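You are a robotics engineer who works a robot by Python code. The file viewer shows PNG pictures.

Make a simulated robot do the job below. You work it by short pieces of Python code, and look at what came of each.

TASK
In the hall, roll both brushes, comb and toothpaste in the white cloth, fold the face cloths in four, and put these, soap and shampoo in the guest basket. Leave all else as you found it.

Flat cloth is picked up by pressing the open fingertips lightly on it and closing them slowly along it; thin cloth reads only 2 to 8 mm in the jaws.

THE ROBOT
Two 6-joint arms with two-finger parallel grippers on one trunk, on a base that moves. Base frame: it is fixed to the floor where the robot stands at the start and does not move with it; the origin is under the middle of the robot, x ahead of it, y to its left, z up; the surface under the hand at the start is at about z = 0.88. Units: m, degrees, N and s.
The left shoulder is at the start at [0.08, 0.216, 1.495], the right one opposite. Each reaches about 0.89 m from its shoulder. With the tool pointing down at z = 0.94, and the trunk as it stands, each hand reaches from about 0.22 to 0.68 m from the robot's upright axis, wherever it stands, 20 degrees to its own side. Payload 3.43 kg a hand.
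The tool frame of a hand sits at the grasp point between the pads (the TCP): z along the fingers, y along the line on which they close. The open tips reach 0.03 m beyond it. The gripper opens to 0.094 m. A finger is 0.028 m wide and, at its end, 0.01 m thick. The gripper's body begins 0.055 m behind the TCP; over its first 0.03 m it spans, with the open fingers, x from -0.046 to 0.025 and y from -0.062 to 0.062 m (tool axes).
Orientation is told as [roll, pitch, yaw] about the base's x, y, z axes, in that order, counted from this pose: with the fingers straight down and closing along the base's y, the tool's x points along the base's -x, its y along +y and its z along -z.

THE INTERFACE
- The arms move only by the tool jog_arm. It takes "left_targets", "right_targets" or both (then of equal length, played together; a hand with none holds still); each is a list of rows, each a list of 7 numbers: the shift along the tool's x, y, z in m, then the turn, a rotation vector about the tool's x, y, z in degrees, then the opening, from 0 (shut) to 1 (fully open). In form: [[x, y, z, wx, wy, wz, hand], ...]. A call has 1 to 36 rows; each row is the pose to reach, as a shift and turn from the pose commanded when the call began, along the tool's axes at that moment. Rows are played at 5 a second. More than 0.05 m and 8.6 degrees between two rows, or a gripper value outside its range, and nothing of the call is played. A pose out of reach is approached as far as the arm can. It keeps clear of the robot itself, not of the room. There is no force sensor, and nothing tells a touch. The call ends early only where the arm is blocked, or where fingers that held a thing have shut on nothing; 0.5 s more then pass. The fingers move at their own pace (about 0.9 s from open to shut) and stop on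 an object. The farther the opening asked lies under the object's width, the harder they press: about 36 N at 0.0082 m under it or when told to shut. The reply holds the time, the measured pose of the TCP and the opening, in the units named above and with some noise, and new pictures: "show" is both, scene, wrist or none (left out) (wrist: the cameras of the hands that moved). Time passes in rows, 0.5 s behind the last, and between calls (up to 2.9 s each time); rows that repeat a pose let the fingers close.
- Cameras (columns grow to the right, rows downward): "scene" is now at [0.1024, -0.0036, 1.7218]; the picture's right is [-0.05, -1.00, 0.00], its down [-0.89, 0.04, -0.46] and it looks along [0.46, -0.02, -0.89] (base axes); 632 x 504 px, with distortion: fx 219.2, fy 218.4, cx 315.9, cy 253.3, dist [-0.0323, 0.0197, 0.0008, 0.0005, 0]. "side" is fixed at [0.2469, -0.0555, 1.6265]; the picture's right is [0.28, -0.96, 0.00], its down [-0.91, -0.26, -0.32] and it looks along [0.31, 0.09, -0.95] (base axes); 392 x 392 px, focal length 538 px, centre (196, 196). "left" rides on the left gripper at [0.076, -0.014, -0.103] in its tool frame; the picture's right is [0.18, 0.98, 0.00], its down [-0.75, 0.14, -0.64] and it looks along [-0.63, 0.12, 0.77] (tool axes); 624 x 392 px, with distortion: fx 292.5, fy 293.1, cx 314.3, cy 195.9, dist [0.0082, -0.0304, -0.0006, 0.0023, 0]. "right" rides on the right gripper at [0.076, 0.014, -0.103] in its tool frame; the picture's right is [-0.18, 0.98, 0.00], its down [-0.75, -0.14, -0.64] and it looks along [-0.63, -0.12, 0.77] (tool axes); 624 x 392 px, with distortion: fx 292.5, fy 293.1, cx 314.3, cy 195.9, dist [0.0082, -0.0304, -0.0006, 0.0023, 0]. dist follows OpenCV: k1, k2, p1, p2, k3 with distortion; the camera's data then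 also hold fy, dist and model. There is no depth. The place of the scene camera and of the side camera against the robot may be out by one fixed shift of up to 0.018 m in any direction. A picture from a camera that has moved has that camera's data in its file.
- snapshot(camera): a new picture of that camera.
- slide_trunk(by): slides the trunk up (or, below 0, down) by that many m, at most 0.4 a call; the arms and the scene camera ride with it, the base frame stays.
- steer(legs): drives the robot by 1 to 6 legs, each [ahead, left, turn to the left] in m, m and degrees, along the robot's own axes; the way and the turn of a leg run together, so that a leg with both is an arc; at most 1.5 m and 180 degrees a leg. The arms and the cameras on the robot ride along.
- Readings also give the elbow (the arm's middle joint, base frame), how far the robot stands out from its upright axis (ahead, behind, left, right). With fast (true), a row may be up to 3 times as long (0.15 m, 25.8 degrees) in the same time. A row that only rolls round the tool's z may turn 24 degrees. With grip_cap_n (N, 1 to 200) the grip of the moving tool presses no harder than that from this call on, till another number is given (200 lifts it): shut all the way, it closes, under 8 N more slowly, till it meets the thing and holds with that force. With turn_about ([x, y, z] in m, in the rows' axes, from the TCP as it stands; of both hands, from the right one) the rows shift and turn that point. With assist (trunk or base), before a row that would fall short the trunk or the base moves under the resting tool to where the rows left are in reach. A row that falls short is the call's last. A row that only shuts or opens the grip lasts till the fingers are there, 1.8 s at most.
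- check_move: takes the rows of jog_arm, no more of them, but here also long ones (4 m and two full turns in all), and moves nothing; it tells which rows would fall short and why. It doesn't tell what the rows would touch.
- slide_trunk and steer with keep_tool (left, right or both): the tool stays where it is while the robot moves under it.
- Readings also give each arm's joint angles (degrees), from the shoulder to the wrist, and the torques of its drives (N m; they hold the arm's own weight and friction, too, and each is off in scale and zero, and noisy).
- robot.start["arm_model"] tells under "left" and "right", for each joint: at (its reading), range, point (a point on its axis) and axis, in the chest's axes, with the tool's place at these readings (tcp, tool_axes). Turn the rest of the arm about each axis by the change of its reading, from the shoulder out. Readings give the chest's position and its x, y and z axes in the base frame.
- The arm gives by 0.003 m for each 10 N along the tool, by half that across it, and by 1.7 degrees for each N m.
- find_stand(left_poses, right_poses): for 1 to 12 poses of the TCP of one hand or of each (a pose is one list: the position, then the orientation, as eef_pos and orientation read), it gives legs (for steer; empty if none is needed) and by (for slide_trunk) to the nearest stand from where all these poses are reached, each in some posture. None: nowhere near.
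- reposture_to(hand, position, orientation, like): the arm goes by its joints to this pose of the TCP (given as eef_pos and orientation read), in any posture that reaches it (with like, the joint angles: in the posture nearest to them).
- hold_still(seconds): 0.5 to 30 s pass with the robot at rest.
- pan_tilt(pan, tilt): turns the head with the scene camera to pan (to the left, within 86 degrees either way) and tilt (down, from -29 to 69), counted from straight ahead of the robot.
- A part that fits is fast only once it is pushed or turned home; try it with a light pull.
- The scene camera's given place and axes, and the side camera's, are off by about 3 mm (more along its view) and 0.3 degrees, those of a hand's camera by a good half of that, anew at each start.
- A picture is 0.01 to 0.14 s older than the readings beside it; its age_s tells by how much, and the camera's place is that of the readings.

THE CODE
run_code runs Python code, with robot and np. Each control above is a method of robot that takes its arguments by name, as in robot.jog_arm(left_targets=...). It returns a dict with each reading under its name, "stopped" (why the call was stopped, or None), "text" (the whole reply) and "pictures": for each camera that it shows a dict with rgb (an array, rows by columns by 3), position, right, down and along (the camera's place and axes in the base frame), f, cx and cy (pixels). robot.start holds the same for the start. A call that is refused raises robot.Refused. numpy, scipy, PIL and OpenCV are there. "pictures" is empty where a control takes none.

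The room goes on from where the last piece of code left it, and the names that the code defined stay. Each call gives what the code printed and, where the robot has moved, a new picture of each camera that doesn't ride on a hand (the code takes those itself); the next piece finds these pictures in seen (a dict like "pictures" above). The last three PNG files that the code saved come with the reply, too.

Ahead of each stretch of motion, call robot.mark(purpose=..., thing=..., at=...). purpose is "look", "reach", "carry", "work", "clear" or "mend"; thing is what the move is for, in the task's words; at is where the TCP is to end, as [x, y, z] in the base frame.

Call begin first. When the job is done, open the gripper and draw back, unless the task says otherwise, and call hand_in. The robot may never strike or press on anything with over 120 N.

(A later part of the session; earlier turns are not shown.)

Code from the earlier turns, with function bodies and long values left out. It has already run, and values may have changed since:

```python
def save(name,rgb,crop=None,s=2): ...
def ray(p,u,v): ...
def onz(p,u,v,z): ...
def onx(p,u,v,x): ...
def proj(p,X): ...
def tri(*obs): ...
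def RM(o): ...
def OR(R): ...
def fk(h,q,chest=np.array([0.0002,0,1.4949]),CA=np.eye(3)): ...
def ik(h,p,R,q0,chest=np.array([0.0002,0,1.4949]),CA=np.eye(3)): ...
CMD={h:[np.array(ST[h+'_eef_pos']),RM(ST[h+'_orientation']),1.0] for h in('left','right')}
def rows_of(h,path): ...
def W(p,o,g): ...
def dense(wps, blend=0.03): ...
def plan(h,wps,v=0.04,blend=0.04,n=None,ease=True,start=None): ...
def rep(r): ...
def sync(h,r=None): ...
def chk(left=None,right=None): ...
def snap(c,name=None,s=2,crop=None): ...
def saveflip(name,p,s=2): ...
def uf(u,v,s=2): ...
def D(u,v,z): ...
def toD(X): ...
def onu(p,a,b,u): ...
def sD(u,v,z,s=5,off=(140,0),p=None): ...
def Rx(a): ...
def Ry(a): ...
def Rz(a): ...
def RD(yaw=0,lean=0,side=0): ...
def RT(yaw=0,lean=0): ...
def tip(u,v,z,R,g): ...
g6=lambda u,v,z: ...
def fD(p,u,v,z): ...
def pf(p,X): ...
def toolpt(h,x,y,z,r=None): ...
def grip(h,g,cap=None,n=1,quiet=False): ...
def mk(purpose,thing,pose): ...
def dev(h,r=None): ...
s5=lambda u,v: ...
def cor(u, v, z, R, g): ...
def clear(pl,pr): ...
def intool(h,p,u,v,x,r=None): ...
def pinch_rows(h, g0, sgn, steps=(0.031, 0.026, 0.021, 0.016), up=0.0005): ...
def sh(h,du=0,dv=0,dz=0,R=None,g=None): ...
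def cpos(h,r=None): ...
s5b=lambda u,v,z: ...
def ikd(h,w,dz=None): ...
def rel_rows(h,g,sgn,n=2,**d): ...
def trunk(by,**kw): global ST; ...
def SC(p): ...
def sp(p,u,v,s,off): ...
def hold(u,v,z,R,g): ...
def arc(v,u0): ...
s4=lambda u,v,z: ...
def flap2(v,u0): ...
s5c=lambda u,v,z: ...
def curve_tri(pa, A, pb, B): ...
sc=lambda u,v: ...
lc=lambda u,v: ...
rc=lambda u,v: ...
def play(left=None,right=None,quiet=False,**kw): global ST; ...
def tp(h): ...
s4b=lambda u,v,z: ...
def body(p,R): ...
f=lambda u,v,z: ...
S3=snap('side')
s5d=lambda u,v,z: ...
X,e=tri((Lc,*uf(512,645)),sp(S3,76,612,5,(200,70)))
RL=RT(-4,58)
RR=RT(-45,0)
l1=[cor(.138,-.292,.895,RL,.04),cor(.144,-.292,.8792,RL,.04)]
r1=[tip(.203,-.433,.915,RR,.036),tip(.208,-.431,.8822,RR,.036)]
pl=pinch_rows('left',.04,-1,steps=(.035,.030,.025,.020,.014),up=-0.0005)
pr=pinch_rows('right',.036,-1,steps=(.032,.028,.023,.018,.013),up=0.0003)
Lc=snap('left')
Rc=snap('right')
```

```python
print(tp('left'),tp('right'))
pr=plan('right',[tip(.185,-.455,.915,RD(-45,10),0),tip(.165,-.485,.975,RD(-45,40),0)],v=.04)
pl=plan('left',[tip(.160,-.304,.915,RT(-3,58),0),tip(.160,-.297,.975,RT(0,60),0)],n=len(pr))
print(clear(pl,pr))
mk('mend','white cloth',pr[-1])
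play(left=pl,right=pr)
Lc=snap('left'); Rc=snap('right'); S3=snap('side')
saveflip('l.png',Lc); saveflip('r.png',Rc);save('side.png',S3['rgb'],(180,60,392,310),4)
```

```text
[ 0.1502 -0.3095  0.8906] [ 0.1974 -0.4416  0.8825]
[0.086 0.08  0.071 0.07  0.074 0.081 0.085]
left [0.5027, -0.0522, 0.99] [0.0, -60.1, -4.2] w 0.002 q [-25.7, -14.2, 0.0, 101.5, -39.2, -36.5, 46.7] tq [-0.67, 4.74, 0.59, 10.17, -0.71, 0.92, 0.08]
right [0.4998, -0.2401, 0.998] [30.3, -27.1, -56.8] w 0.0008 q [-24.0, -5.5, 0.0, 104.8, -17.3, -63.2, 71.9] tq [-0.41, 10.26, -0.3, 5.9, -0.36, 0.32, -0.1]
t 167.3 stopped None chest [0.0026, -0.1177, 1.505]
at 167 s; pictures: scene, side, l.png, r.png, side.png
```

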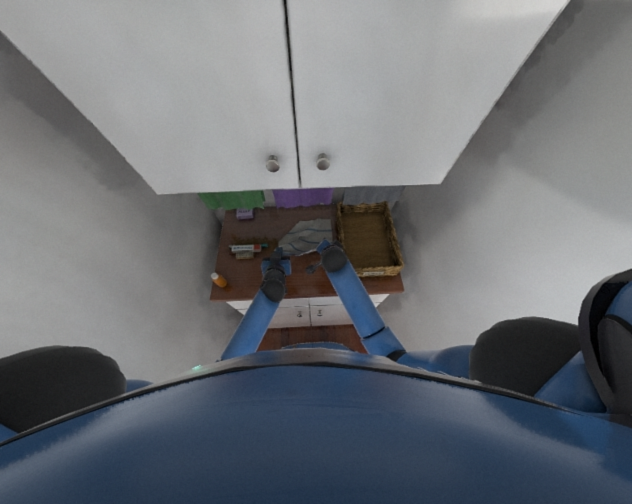

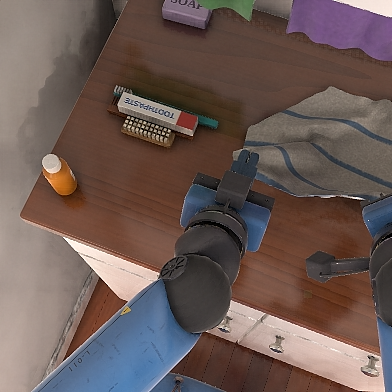

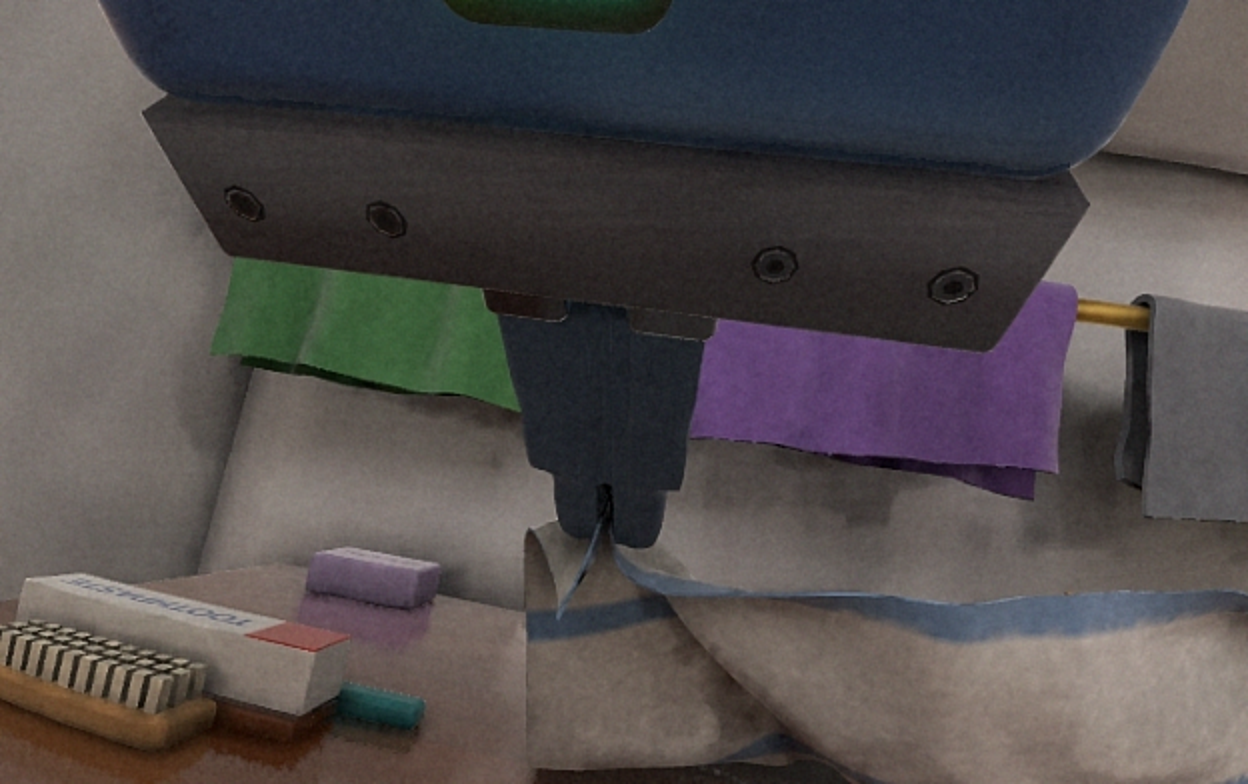

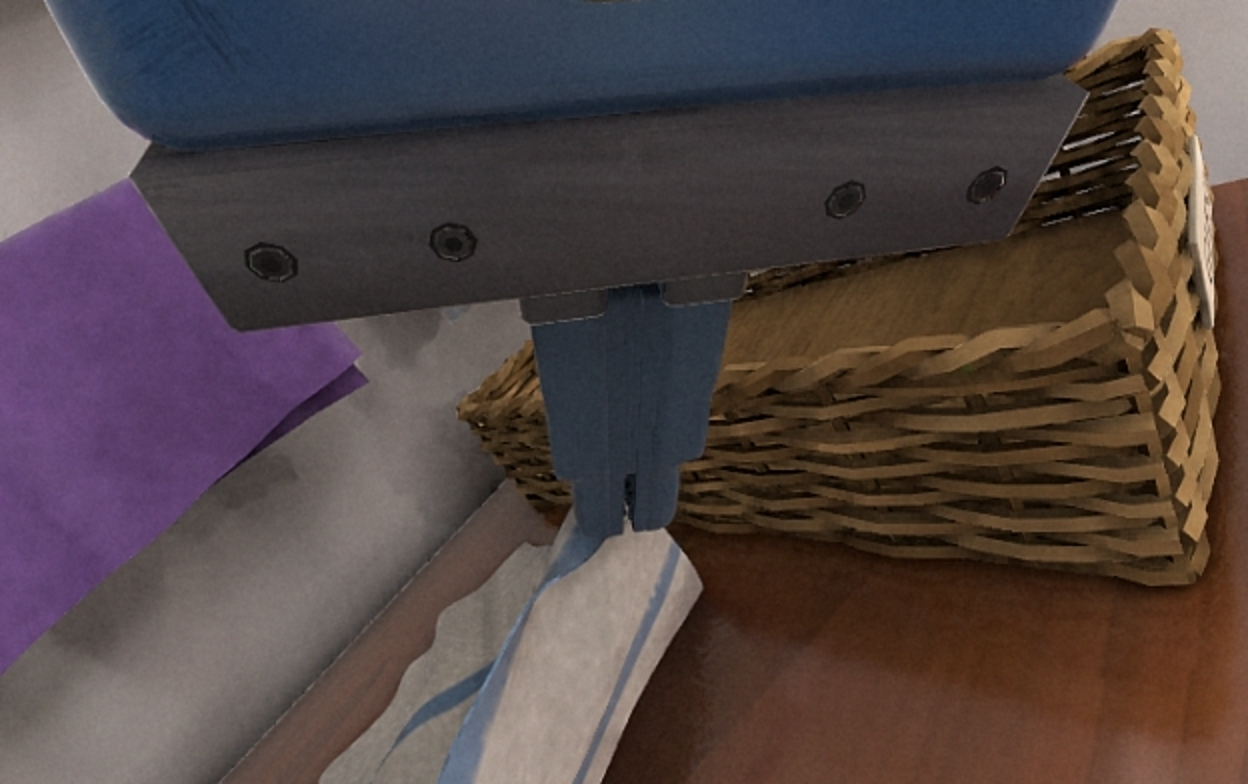

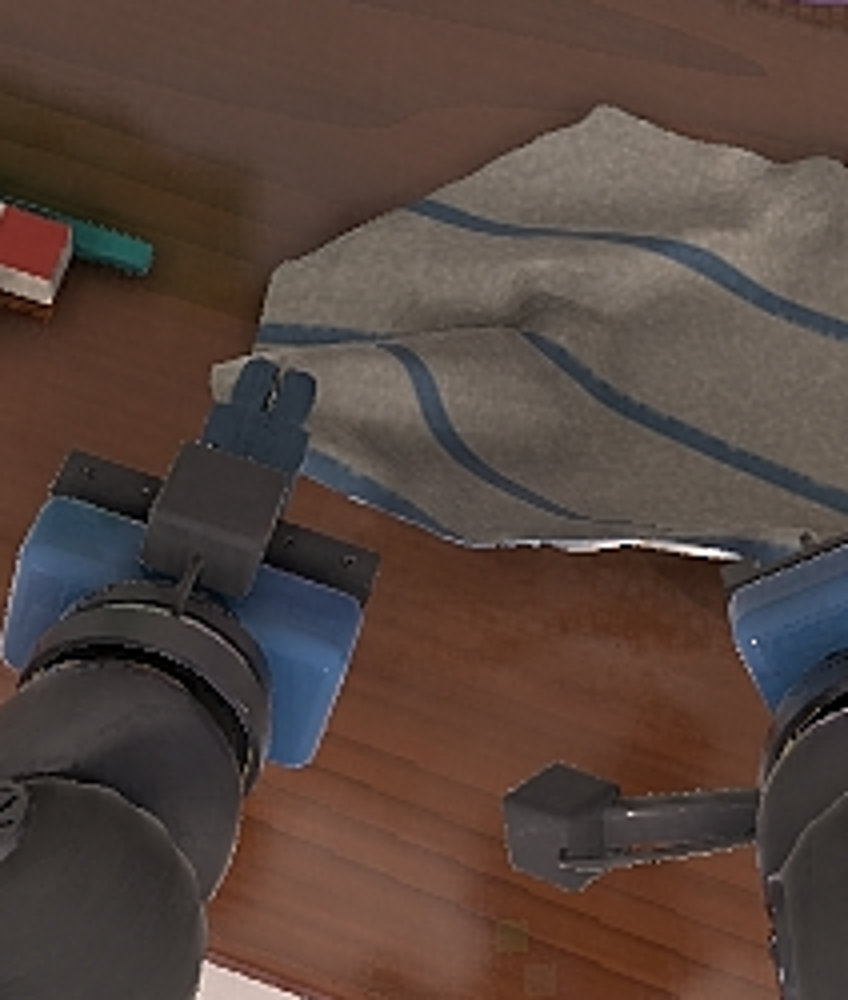

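```python
pl=plan('left',[tip(.20,-.293,1.09,RT(0,64),0),tip(.235,-.293,1.185,RT(0,68),0)],v=.04)
pr=plan('right',[tip(.205,-.487,1.09,RD(-45,55),0),tip(.240,-.487,1.185,RD(-45,68),0)],n=len(pl))
print(clear(pl,pr)); chk(left=pl,right=pr)
print(body(*pl[-1][:2])[:,[0,2]].max(0),body(*pr[-1][:2]))
print(ikd('left',pl[-1]),ikd('right',pr[-1]))
```

```text
[0.085 0.086 0.087 0.089 0.088 0.088 0.088]
7 rows; every row is in reach
[0.173 1.271] [[ 0.159 -0.558  1.211]
 [ 0.131 -0.558  1.222]
 [ 0.188 -0.481  1.283]
 [ 0.16  -0.481  1.294]
 [ 0.14  -0.508  1.164]
 [ 0.112 -0.508  1.176]
 [ 0.169 -0.43   1.237]
 [ 0.141 -0.43   1.248]]
(np.True_, array([-20.2,  -1.9,   0. , 122.8, -22.6, -56.3,  20.8]), array([-0.26, -0.19,  1.14])) (np.True_, array([-22.9,  -0.2,   0. , 120.9, -25.6, -57.2,  68.6]), array([-0.25, -0.6 ,  1.14]))
at 167 s; pictures: scene, side
```

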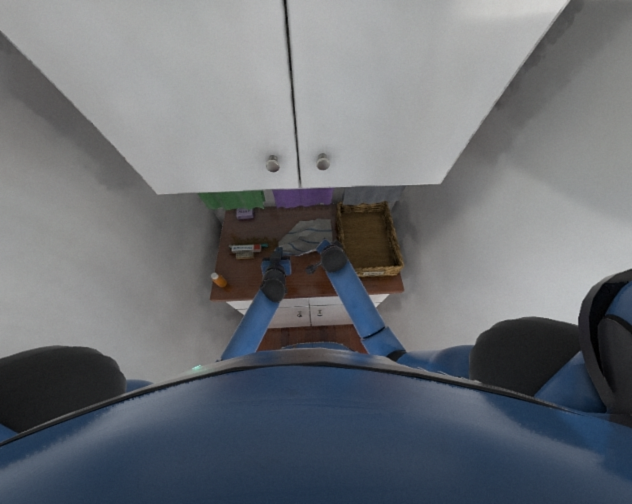

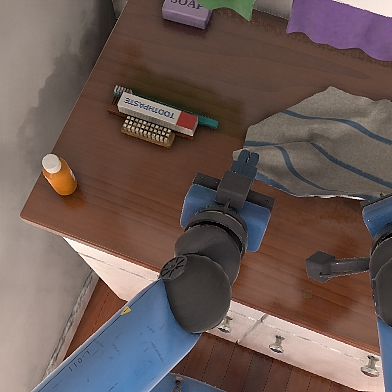

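```python
pl=plan('left',[tip(.20,-.293,1.09,RT(0,66),0),tip(.230,-.293,1.180,RT(0,72),0)],v=.036)
pr=plan('right',[tip(.205,-.487,1.09,RD(-45,62),0),tip(.238,-.487,1.175,RD(-45,80),0)],n=len(pl))
print(clear(pl,pr),len(pl),len(pr)); chk(left=pl,right=pr)
print(body(*pl[-1][:2])[:,[0,2]].max(0),body(*pr[-1][:2])[:,[0,2]].max(0))
mk('mend','white cloth',pr[-1])
play(left=pl,right=pr)
Lc=snap('left'); Rc=snap('right'); C=snap('scene')
saveflip('l.png',Lc); saveflip('r.png',Rc);save('sc.png',C['rgb'],(240,180,380,300),7)
```

```text
[0.085 0.085 0.087 0.088 0.088 0.089 0.089] 7 7
7 rows; every row is in reach
[0.163 1.259] [0.167 1.265]
left [0.571, -0.0531, 1.1901] [-0.7, -72.0, -3.6] w 0.002 q [-20.8, -4.6, 0.0, 121.9, -26.2, -49.5, 24.6] tq [-1.11, 7.26, 0.75, 9.98, -0.63, 1.26, 0.08]
right [0.562, -0.2469, 1.1807] [75.9, -44.3, -84.4] w 0.0008 q [-24.2, -5.5, 0.0, 115.8, -40.5, -38.7, 83.0] tq [0.14, 10.7, -0.37, 5.58, -0.48, 0.51, -0.1]
t 169.2 stopped None chest [0.0027, -0.1178, 1.505]
at 169 s; pictures: scene, side, l.png, r.png, sc.png
```

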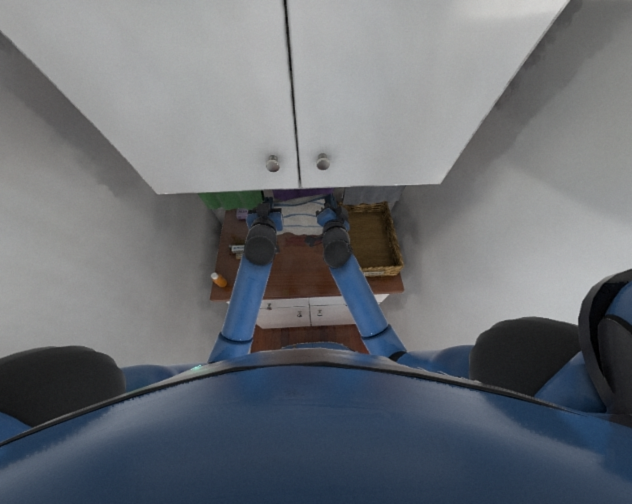

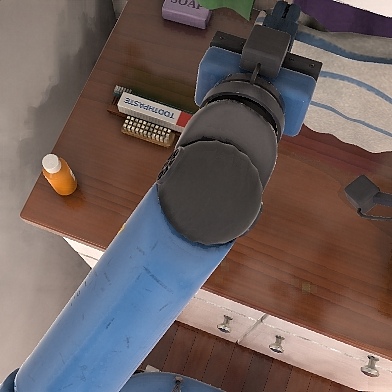

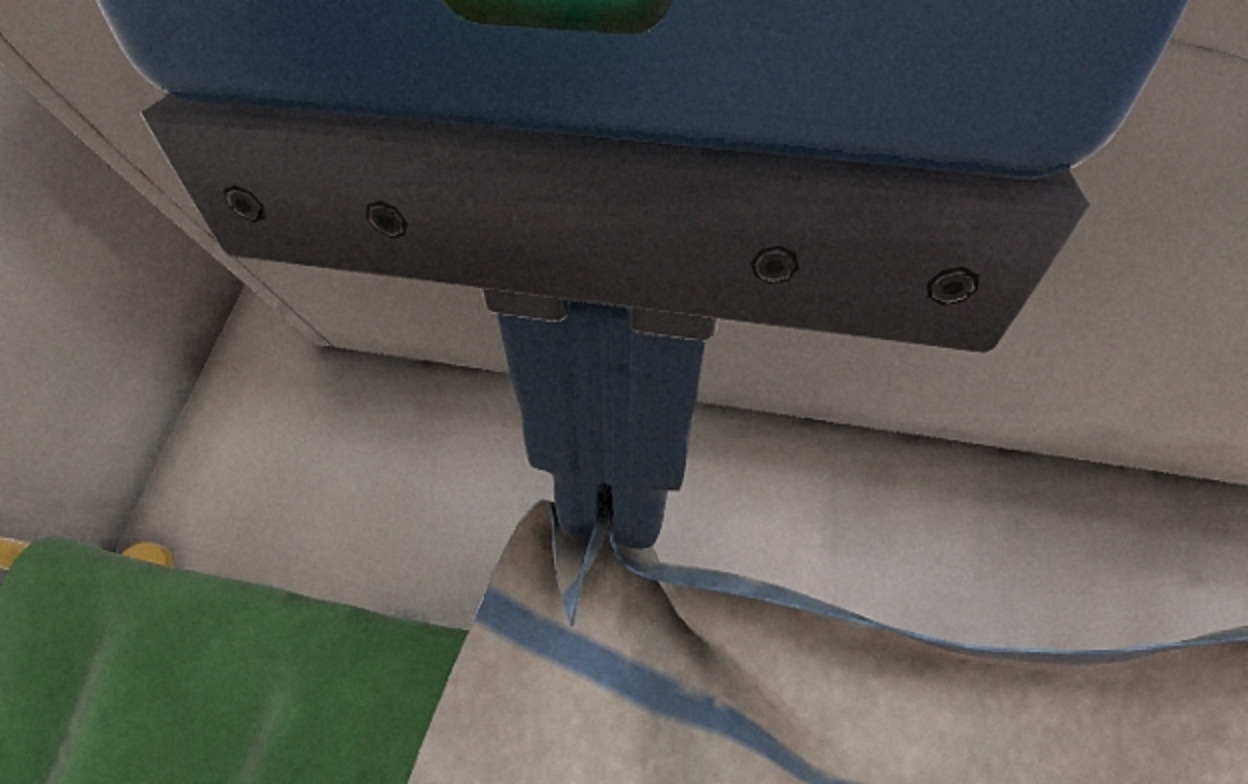

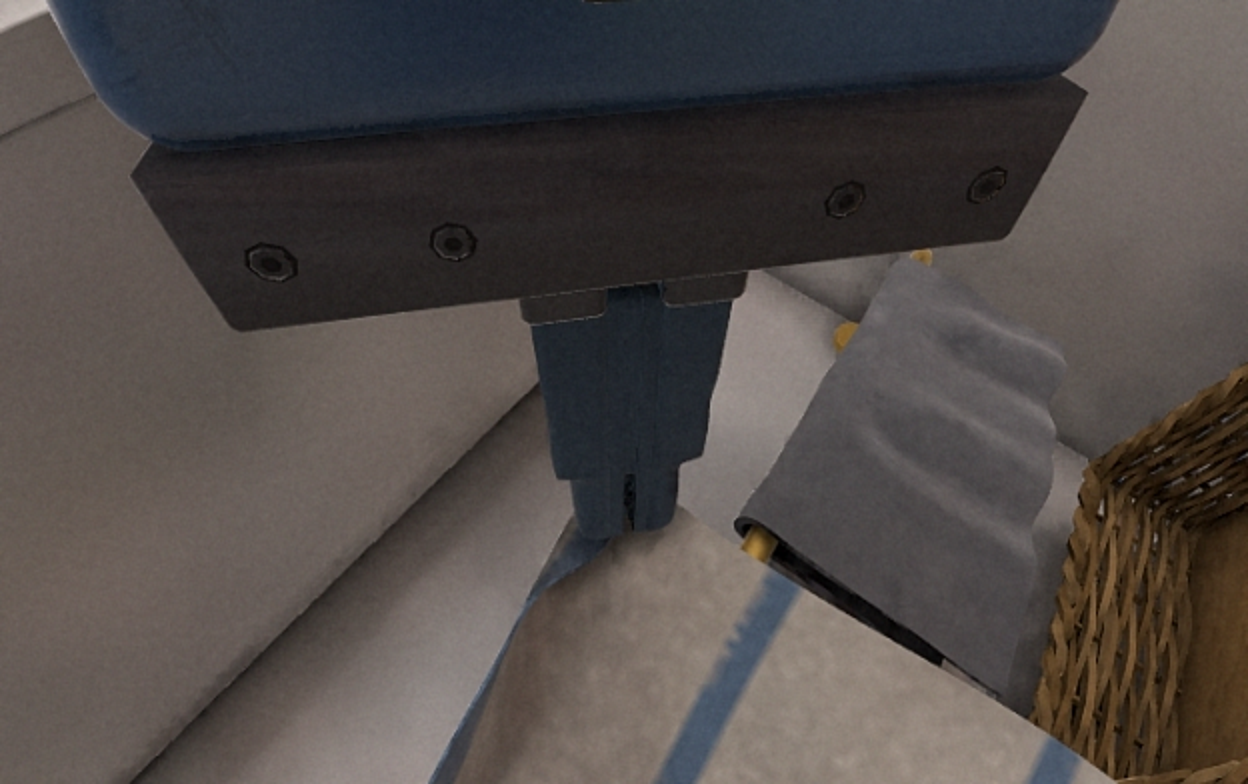

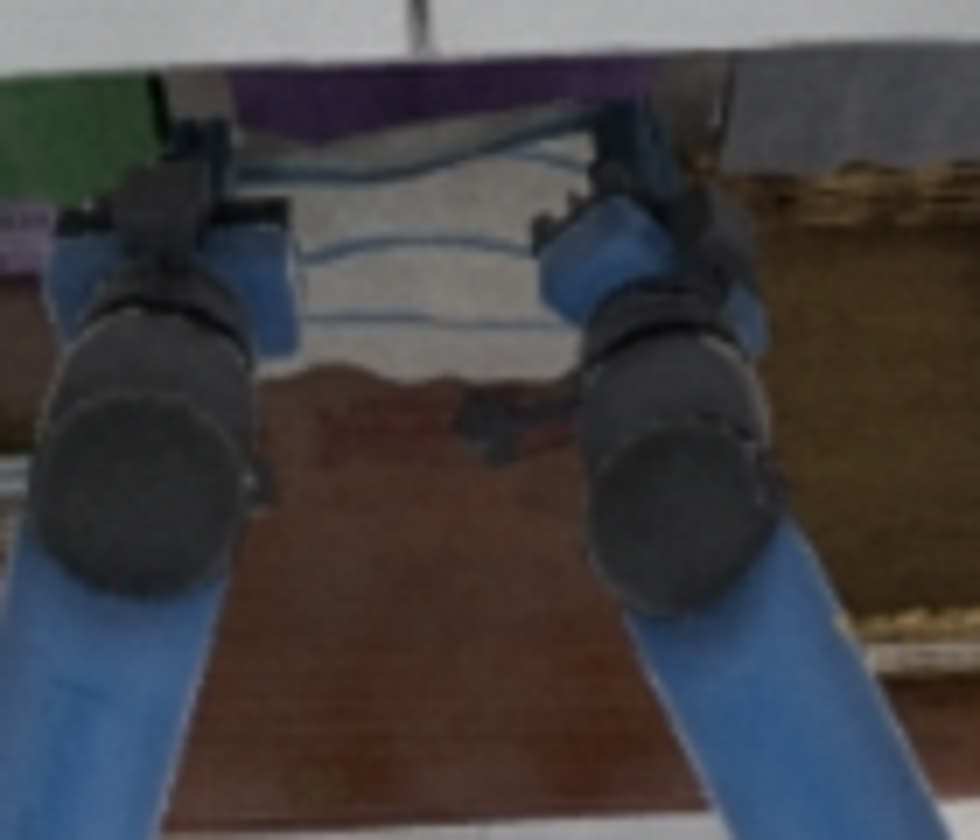

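```python
S3=snap('side')
print([toD(onz(SC(S3),*q,.91)).round(3) for q in [(310,132),(335,138),(365,150),(388,153)]])
wl=[tip(.262,-.293,1.172,RT(0,72),0),tip(.255,-.293,1.142,RT(0,70),0),tip(.065,-.293,.945,RT(0,60),0),cor(.026,-.293,.8825,RT(0,58),0)]
wr=[tip(.268,-.488,1.168,RD(-45,78),0),tip(.261,-.488,1.138,RD(-45,74),0),tip(.070,-.488,.945,RD(-45,54),0),tip(.028,-.488,.892,RD(-45,48),0)]
pl=plan('left',wl,v=.026,blend=.02); pr=plan('right',wr,n=len(pl),blend=.02)
print(len(pl),len(pr),clear(pl,pr).min()); chk(left=pl,right=pr)
for a,b in zip(pl,pr): print(toD(a[0]+.03*a[1][:,2]).round(3),toD(b[0]+.03*b[1][:,2]).round(3),body(*b[:2])[:,2].min(),body(*b[:2])[:,0].max())
```

```text
[array([ 0.259, -0.363,  0.91 ]), array([ 0.262, -0.4  ,  0.91 ]), array([ 0.259, -0.446,  0.91 ]), array([ 0.266, -0.478,  0.91 ])]
17 17 0.089
17 rows; every row is in reach
[ 0.241 -0.293  1.177] [ 0.249 -0.487  1.172] 1.133 0.179
[ 0.259 -0.293  1.169] [ 0.266 -0.488  1.163] 1.126 0.198
[ 0.255 -0.293  1.145] [ 0.26  -0.488  1.139] 1.108 0.198
[ 0.239 -0.293  1.126] [ 0.243 -0.488  1.12 ] 1.092 0.184
[ 0.222 -0.293  1.107] [ 0.225 -0.488  1.102] 1.077 0.169
[ 0.204 -0.293  1.089] [ 0.207 -0.488  1.083] 1.062 0.155
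[ 0.186 -0.293  1.071] [ 0.189 -0.488  1.065] 1.047 0.14
[ 0.169 -0.293  1.052] [ 0.171 -0.488  1.047] 1.032 0.125
[ 0.151 -0.293  1.034] [ 0.153 -0.488  1.029] 1.017 0.111
[ 0.133 -0.293  1.016] [ 0.135 -0.488  1.01 ] 1.002 0.096
[ 0.116 -0.293  0.997] [ 0.117 -0.488  0.992] 0.988 0.081
[ 0.098 -0.293  0.979] [ 0.099 -0.488  0.974] 0.973 0.067
[ 0.08  -0.293  0.961] [ 0.081 -0.488  0.956] 0.958 0.052
[ 0.063 -0.293  0.942] [ 0.063 -0.488  0.937] 0.943 0.038
[ 0.05  -0.293  0.92 ] [ 0.047 -0.488  0.916] 0.926 0.027
[ 0.038 -0.293  0.902] [ 0.034 -0.488  0.899] 0.913 0.017
[ 0.033 -0.293  0.894] [ 0.028 -0.488  0.892] 0.907 0.013
at 173 s; pictures: scene, side
```

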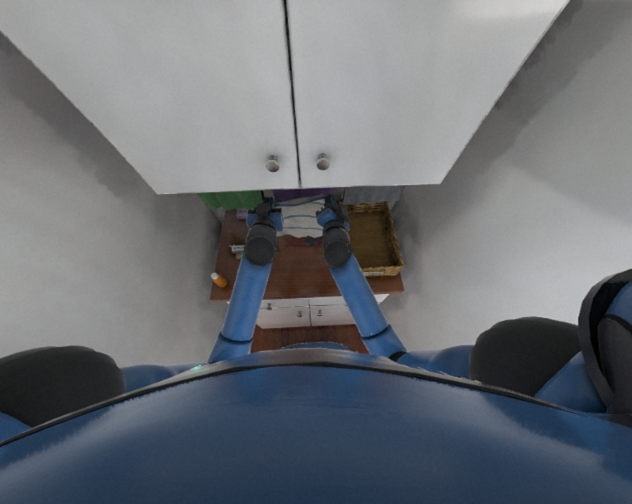

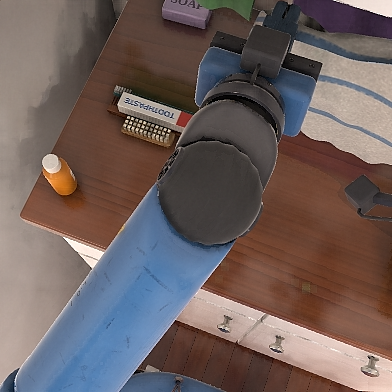

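```python
wl=[tip(.280,-.293,1.176,RT(0,73),0),tip(.266,-.293,1.142,RT(0,70),0),tip(.065,-.293,.945,RT(0,60),0),cor(.026,-.293,.8825,RT(0,58),0)]
wr=[tip(.286,-.488,1.171,RD(-45,79),0),tip(.272,-.488,1.138,RD(-45,74),0),tip(.070,-.488,.945,RD(-45,54),0),tip(.028,-.488,.892,RD(-45,48),0)]
pl=plan('left',wl,v=.024,blend=.012); pr=plan('right',wr,n=len(pl),blend=.012)
print(len(pl),len(pr),clear(pl,pr).min(),max(body(*b[:2])[:,2].max() for b in pl+pr))
mk('mend','white cloth',pl[-1])
play(left=pl,right=pr); print(dev('left'),dev('right'))
Lc=snap('left'); Rc=snap('right'); S3=snap('side')
saveflip('l.png',Lc); saveflip('r.png',Rc);save('side.png',S3['rgb'],(160,60,392,310),4)
```

```text
19 19 0.089 1.265
left [0.3778, -0.0387, 0.9106] [-0.5, -57.8, -3.9] w 0.002 q [-43.2, -26.3, 0.0, 96.1, -63.6, -40.0, 83.7] tq [0.02, 0.52, 0.62, 8.87, -0.79, 0.29, 0.01]
right [0.3591, -0.2325, 0.9125] [38.2, -31.7, -60.7] w 0.0008 q [-44.1, -24.5, 0.0, 100.9, -44.7, -47.6, 111.9] tq [0.54, 0.87, -0.14, 4.34, -0.32, 0.1, -0.18]
t 176.9 stopped None chest [0.0022, -0.1178, 1.5051]
(array([0.806 , 0.1342, 0.3297]), array([-0.3,  0.2, -0. ])) (array([-1.0387,  0.4776,  0.4261]), array([ 0. , -0. , -0.2]))
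at 177 s; pictures: scene, side, l.png, r.png, side.png
```

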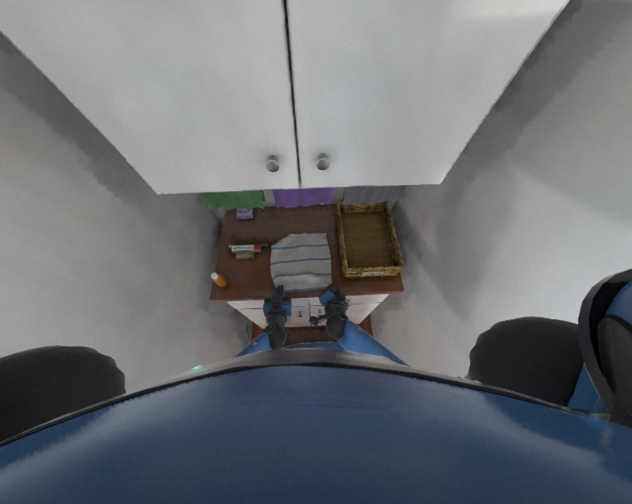

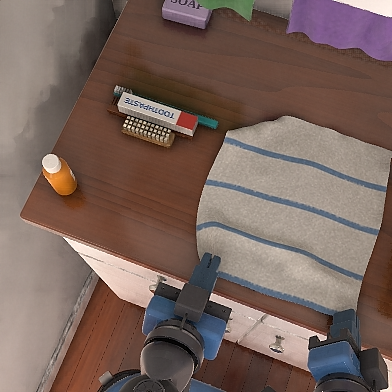

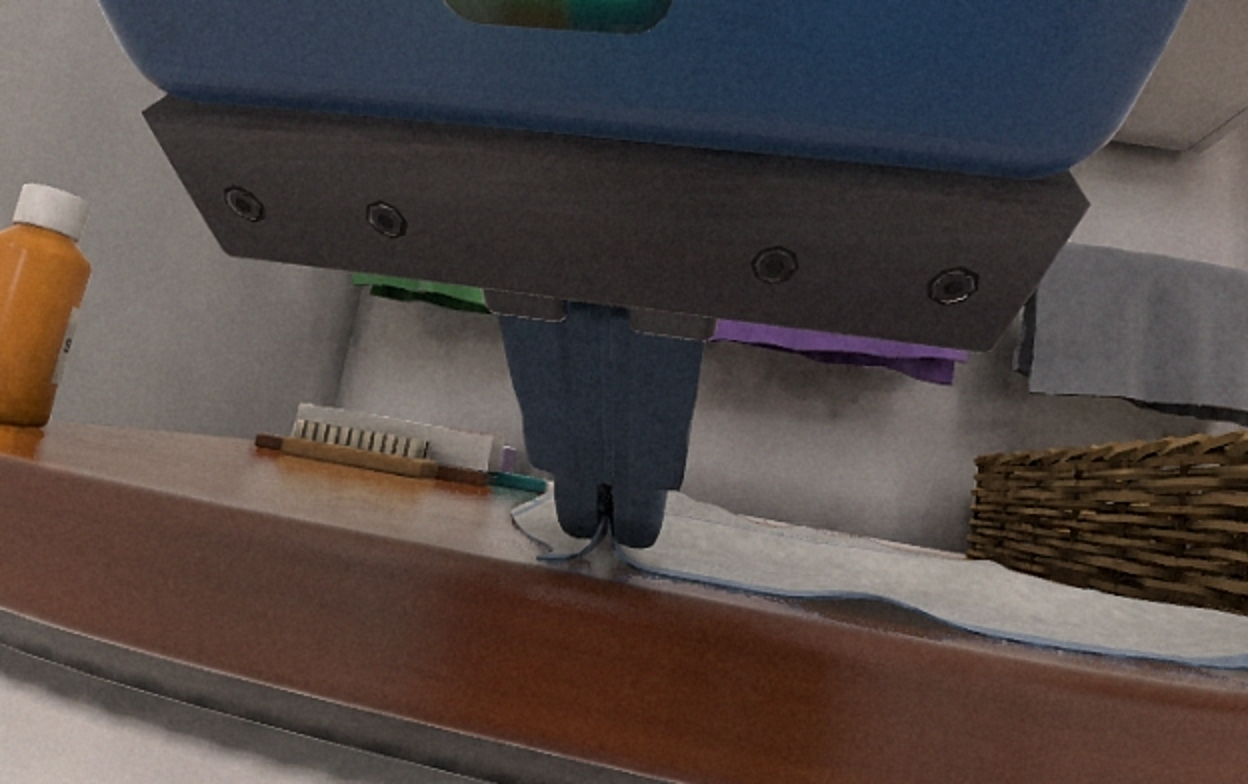

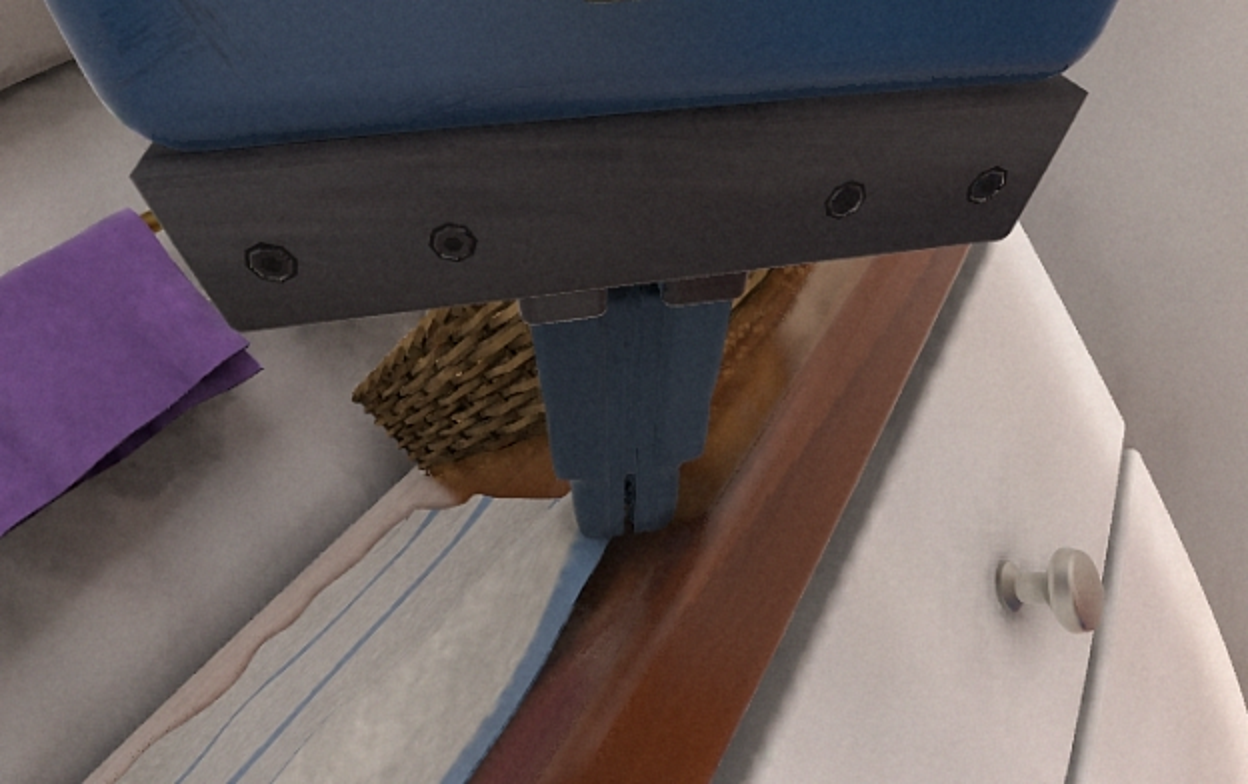

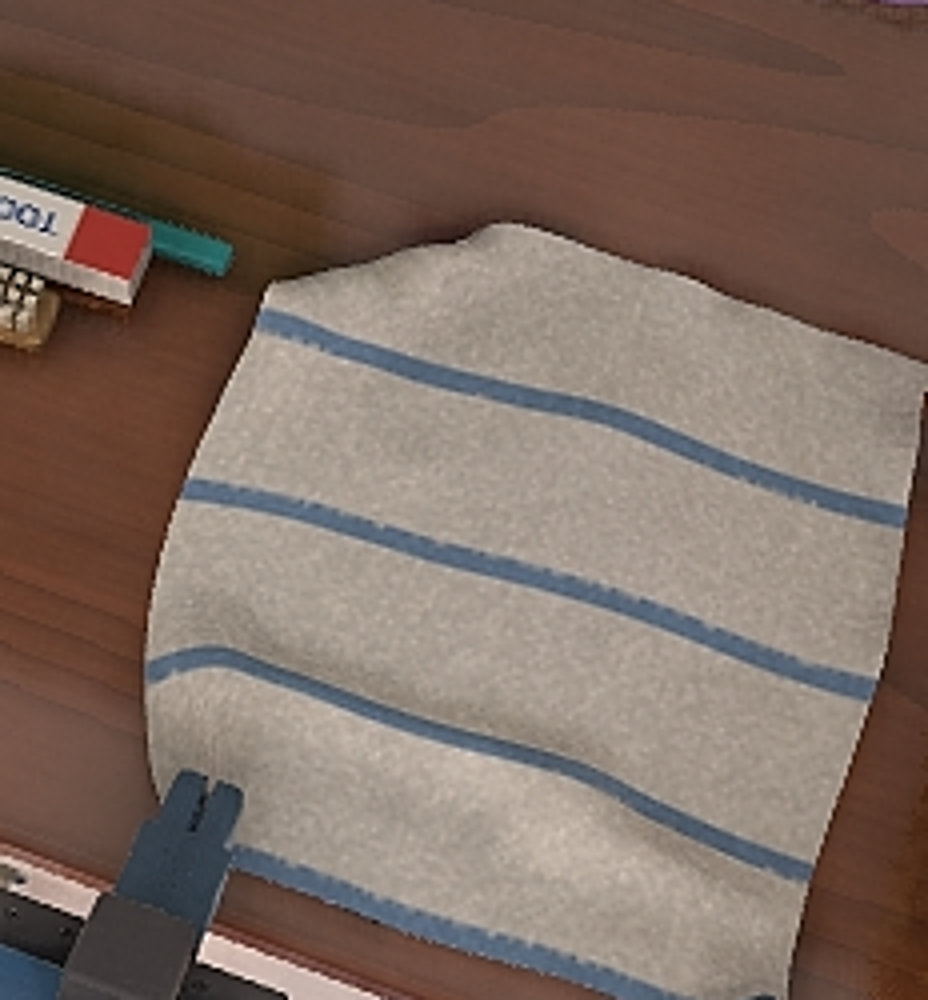

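```python
s4c=lambda u,v,z=.881:toD(onz(*sp(S3,u,v,4,(160,60)),z)).round(4)
print('near',[s4c(*q) for q in [(232,868),(450,950),(600,995)]])
print('s07',[s4c(*q) for q in [(150,672),(220,656),(400,718),(570,770),(700,835),(808,873)]])
print('s143',[s4c(*q) for q in [(183,488),(400,540),(600,597),(872,688)]])
print('s213',[s4c(*q) for q in [(258,320),(430,373),(610,412),(903,516)]])
print('far',[s4c(*q) for q in [(268,286),(400,252),(500,223),(690,275),(927,362)]])
print('left',[s4c(*q) for q in [(160,800),(147,630)]],'right',[s4c(*q) for q in [(788,990),(920,395)]])
print('tb',s4c(226,258,.886),'carton',[s4c(*q,.905) for q in [(152,225),(131,277)]])
```

```text
near [array([ 0.016 , -0.3071,  0.881 ]), array([ 0.0154, -0.3868,  0.881 ]), array([ 0.0187, -0.4395,  0.881 ])]
s07 [array([ 0.0723, -0.2557,  0.881 ]), array([ 0.0866, -0.2772,  0.881 ]), array([ 0.0874, -0.3451,  0.881 ]), array([ 0.0904, -0.4072,  0.881 ]), array([ 0.084 , -0.4566,  0.881 ]), array([ 0.0842, -0.4954,  0.881 ])]
s143 [array([ 0.1425, -0.2426,  0.881 ]), array([ 0.1511, -0.3241,  0.881 ]), array([ 0.1557, -0.3989,  0.881 ]), array([ 0.1568, -0.4998,  0.881 ])]
s213 [array([ 0.2163, -0.246 ,  0.881 ]), array([ 0.2182, -0.3139,  0.881 ]), array([ 0.2266, -0.3818,  0.881 ]), array([ 0.2245, -0.4944,  0.881 ])]
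far [array([ 0.231 , -0.2448,  0.881 ]), array([ 0.2623, -0.2875,  0.881 ]), array([ 0.2875, -0.3198,  0.881 ]), array([ 0.2917, -0.3944,  0.881 ]), array([ 0.2878, -0.488 ,  0.881 ])]
left [array([ 0.0298, -0.2752,  0.881 ]), array([ 0.0866, -0.2492,  0.881 ])] right [array([ 0.0428, -0.4992,  0.881 ]), array([ 0.2738, -0.4887,  0.881 ])]
tb [ 0.2342 -0.2265  0.886 ] carton [array([ 0.2282, -0.1986,  0.905 ]), array([ 0.2055, -0.1987,  0.905 ])]
at 177 s; pictures: none, as the robot has not moved
```

```python
a=plan('left',[sh('left',du=-.004,dz=-.0015)],n=1); b=plan('right',[sh('right',du=-.005,dz=-.001)],n=1)
p,R,_=a[-1]
a+=plan('left',[(p+R[:,1]*.019,R,.04/.094)],n=3,start=a[-1])
Rq=RT(-90,0)
l1=plan('left',[tip(.035,-.268,.93,RT(-5,55),.045),tip(.13,-.20,.975,RT(-50,22),.07),tip(.208,-.135,.93,Rq,.08)],v=.048,blend=.03,start=a[-1])
pl=a+l1
print(len(pl),clear(pl,b).min()); chk(left=pl,right=b)
cam=[toD(x[0]+x[1]@np.array([.076,-.014,-.103])) for x in pl]
print(min(np.linalg.norm(c-np.array([.066,-.051,min(c[2],.974)])) for c in cam))
mk('reach','brushes, comb and toothpaste',pl[-1])
play(left=pl,right=b)
Lc=snap('left'); S3=snap('side')
saveflip('l.png',Lc); save('side.png',S3['rgb'],(160,80,392,330),4)
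```

```text
19 0.089
19 rows; every row is in reach
0.10578077715305999
left [0.5894, 0.1041, 0.9602] [0.0, -0.1, -94.4] w 0.0796 q [5.7, 22.5, 0.0, 70.7, 0.1, -93.3, -95.9] tq [-1.34, 15.54, 0.59, 9.24, -0.19, 0.15, 0.06]
right [0.355, -0.2316, 0.9125] [38.3, -31.7, -60.7] w 0.0008 q [-45.1, -24.9, 0.0, 101.1, -45.3, -48.1, 113.1] tq [0.03, 0.02, -0.35, 3.76, -0.19, -0.02, -0.09]
t 181.3 stopped None chest [0.0022, -0.1177, 1.5051]
at 181 s; pictures: scene, side, l.png, side.png
```

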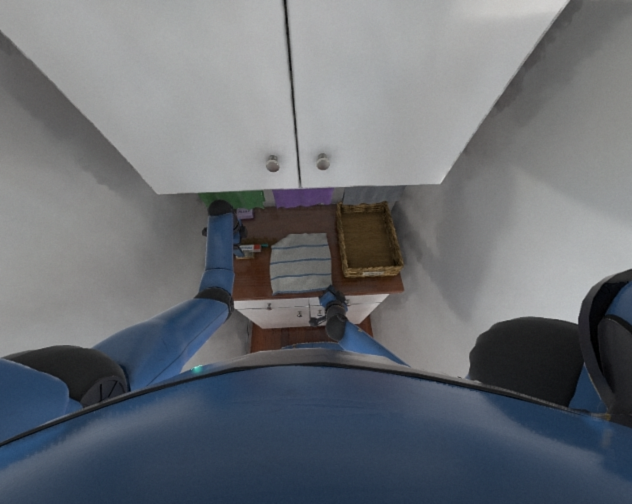

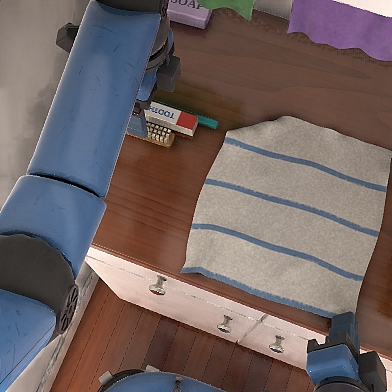

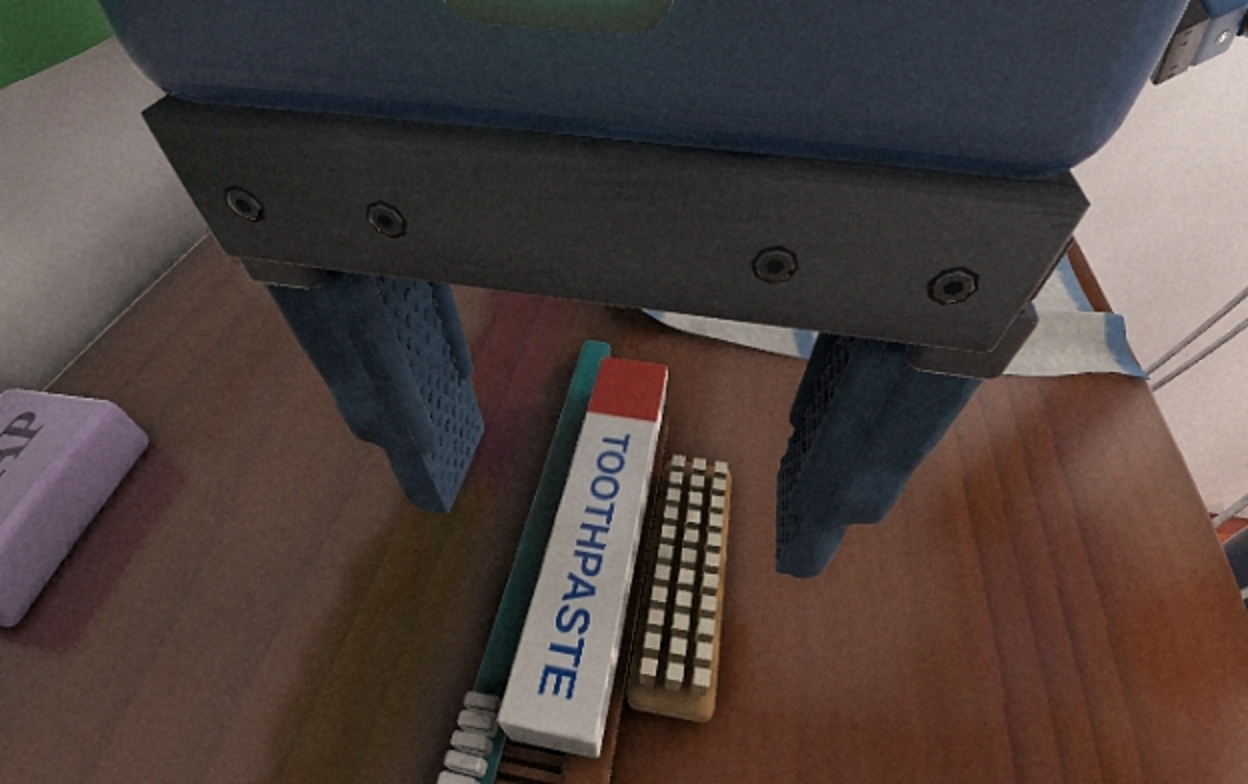

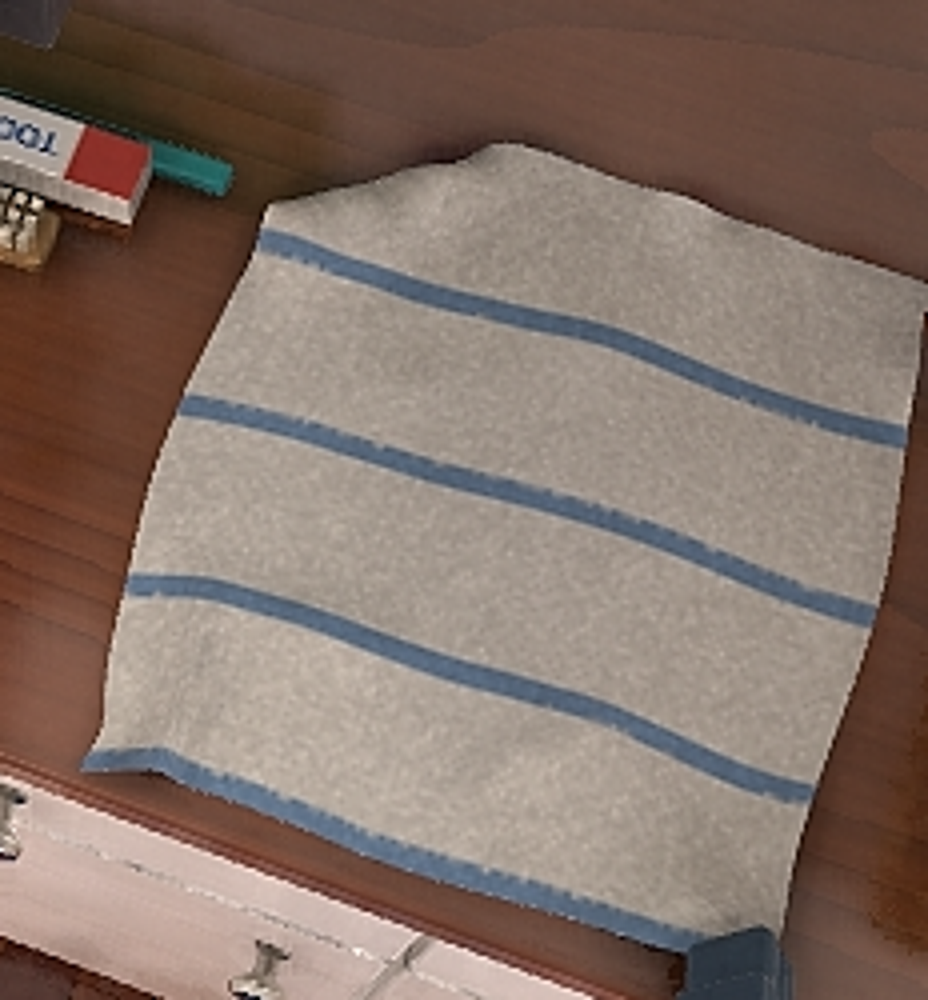

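```python
s4c=lambda u,v,z=.881:toD(onz(*sp(S3,u,v,4,(160,80)),z)).round(4)
print('near',[s4c(*q) for q in [(82,772),(250,815),(450,885),(660,945)]])
print('s07',[s4c(*q) for q in [(130,585),(220,590),(420,658),(600,712),(810,796)]])
print('s143',[s4c(*q) for q in [(183,405),(400,460),(600,517),(872,615)]])
pl=plan('left',[tip(.208,-.135,.8822,Rq,.079)],v=.022)
play(left=pl,quiet=True)
grip('left',0.0,cap=7)
pl=plan('left',[sh('left',dz=.012)],n=2)
play(left=pl)
Lc=snap('left'); saveflip('l.png',Lc)
```

```text
near [array([ 0.003 , -0.2561,  0.881 ]), array([ 0.0093, -0.3161,  0.881 ]), array([ 0.0106, -0.3884,  0.881 ]), array([ 0.0162, -0.4615,  0.881 ])]
s07 [array([ 0.0722, -0.2481,  0.881 ]), array([ 0.0817, -0.279 ,  0.881 ]), array([ 0.0829, -0.354 ,  0.881 ]), array([ 0.0865, -0.4194,  0.881 ]), array([ 0.0834, -0.4963,  0.881 ])]
s143 [array([ 0.1436, -0.2422,  0.881 ]), array([ 0.1511, -0.3241,  0.881 ]), array([ 0.1557, -0.3989,  0.881 ]), array([ 0.1543, -0.5005,  0.881 ])]
left [0.5887, 0.1034, 0.9119] [0.2, -0.1, -94.3] w 0.0663 q [5.6, 23.6, 0.0, 60.3, 0.1, -83.7, -95.7] tq [-0.9, 15.92, 0.57, 9.32, -0.08, 0.09, 0.03]
right [0.355, -0.2316, 0.9125] [38.3, -31.7, -60.8] w 0.0008 q [-45.1, -24.9, 0.0, 101.2, -45.3, -48.1, 113.1] tq [0.05, -0.25, -0.35, 3.9, -0.17, -0.04, -0.13]
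t 187.5 stopped None chest [0.0022, -0.1177, 1.505]
left [0.5889, 0.1036, 0.9238] [0.1, -0.1, -94.3] w 0.0663 q [5.6, 23.1, 0.0, 63.2, 0.1, -86.2, -95.7] tq [-0.72, 16.53, 0.58, 9.17, -0.08, 0.11, 0.04]
right [0.355, -0.2316, 0.9125] [38.3, -31.7, -60.7] w 0.0008 q [-45.1, -24.9, 0.0, 101.2, -45.3, -48.2, 113.1] tq [0.07, -0.34, -0.31, 4.03, -0.17, -0.03, -0.13]
t 188.5 stopped None chest [0.0023, -0.1176, 1.505]
at 189 s; pictures: scene, side, l.png
```

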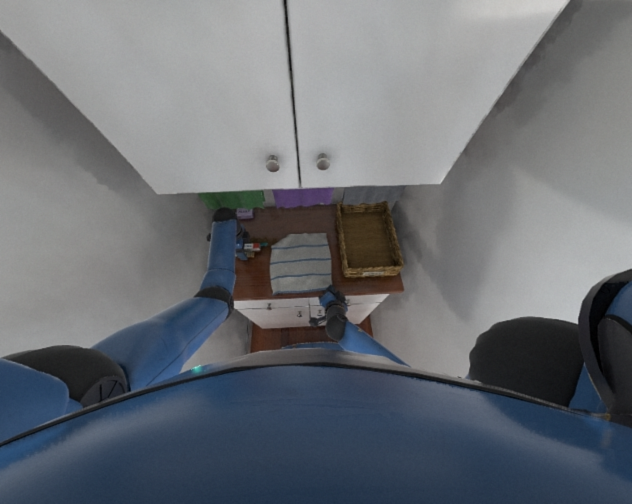

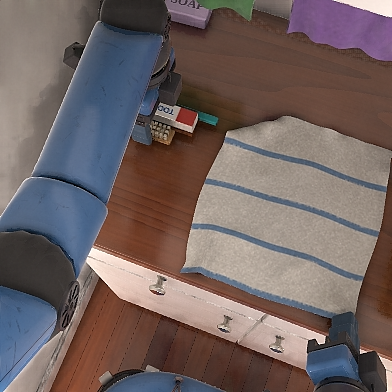

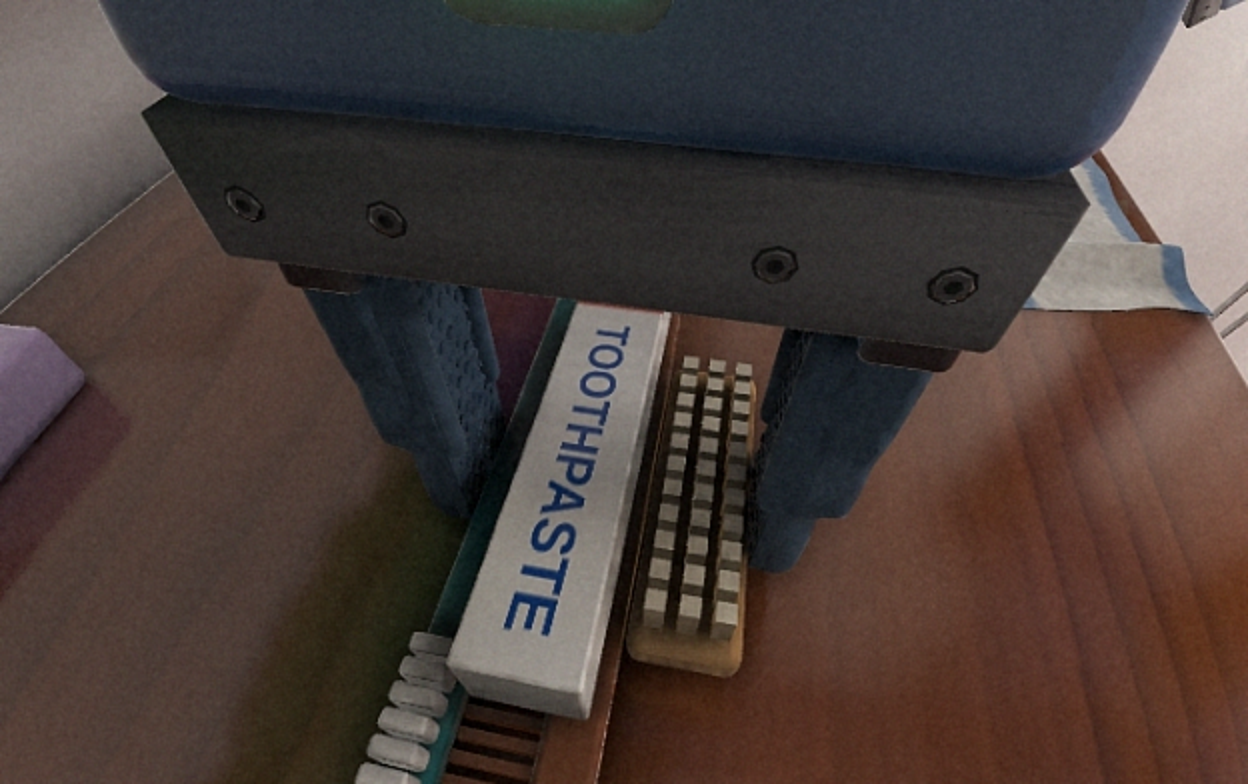

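```python
Rq=RT(-87.5,0)
pl=plan('left',[tip(.19,-.165,.903,RT(-90,0),0),tip(.10,-.355,.902,Rq,0),tip(.096,-.366,.8838,Rq,0)],v=.035,blend=.012)
print(clear(pl,[tuple(CMD['right'])]).min()); chk(left=pl)
mk('carry','brushes, comb and toothpaste',pl[-1])
play(left=pl,quiet=True); print(dev('left'))
grip('left',.078,quiet=True)
pl=plan('left',[tip(.096,-.366,.915,Rq,.078),tip(.104,-.31,.925,Rq,.03),tip(.106,-.288,.918,Rq,.004)],v=.035,blend=.012)
mk('work','toothpaste',pl[-1])
play(left=pl)
Lc=snap('left'); S3=snap('side')
saveflip('l.png',Lc); save('side.png',S3['rgb'],(160,100,392,350),4)
```

```text
0.086
9 rows; every row is in reach
(array([ 0.5134,  0.0062, -0.3   ]), array([ 0.1, -0.2, -0. ]))
left [0.4753, -0.0406, 0.9477] [-0.2, -0.2, -91.7] w 0.0644 q [-15.0, 7.0, 0.0, 90.2, 0.2, -97.3, -72.5] tq [-0.46, 10.99, 0.55, 9.84, 0.02, 0.13, 0.03]
right [0.355, -0.2316, 0.9125] [38.4, -31.7, -60.8] w 0.0008 q [-45.2, -24.9, 0.0, 101.1, -45.3, -48.1, 113.2] tq [0.04, 0.05, -0.32, 3.61, -0.15, -0.05, -0.14]
t 195.3 stopped None chest [0.0022, -0.1178, 1.505]
at 195 s; pictures: scene, side, l.png, side.png
```

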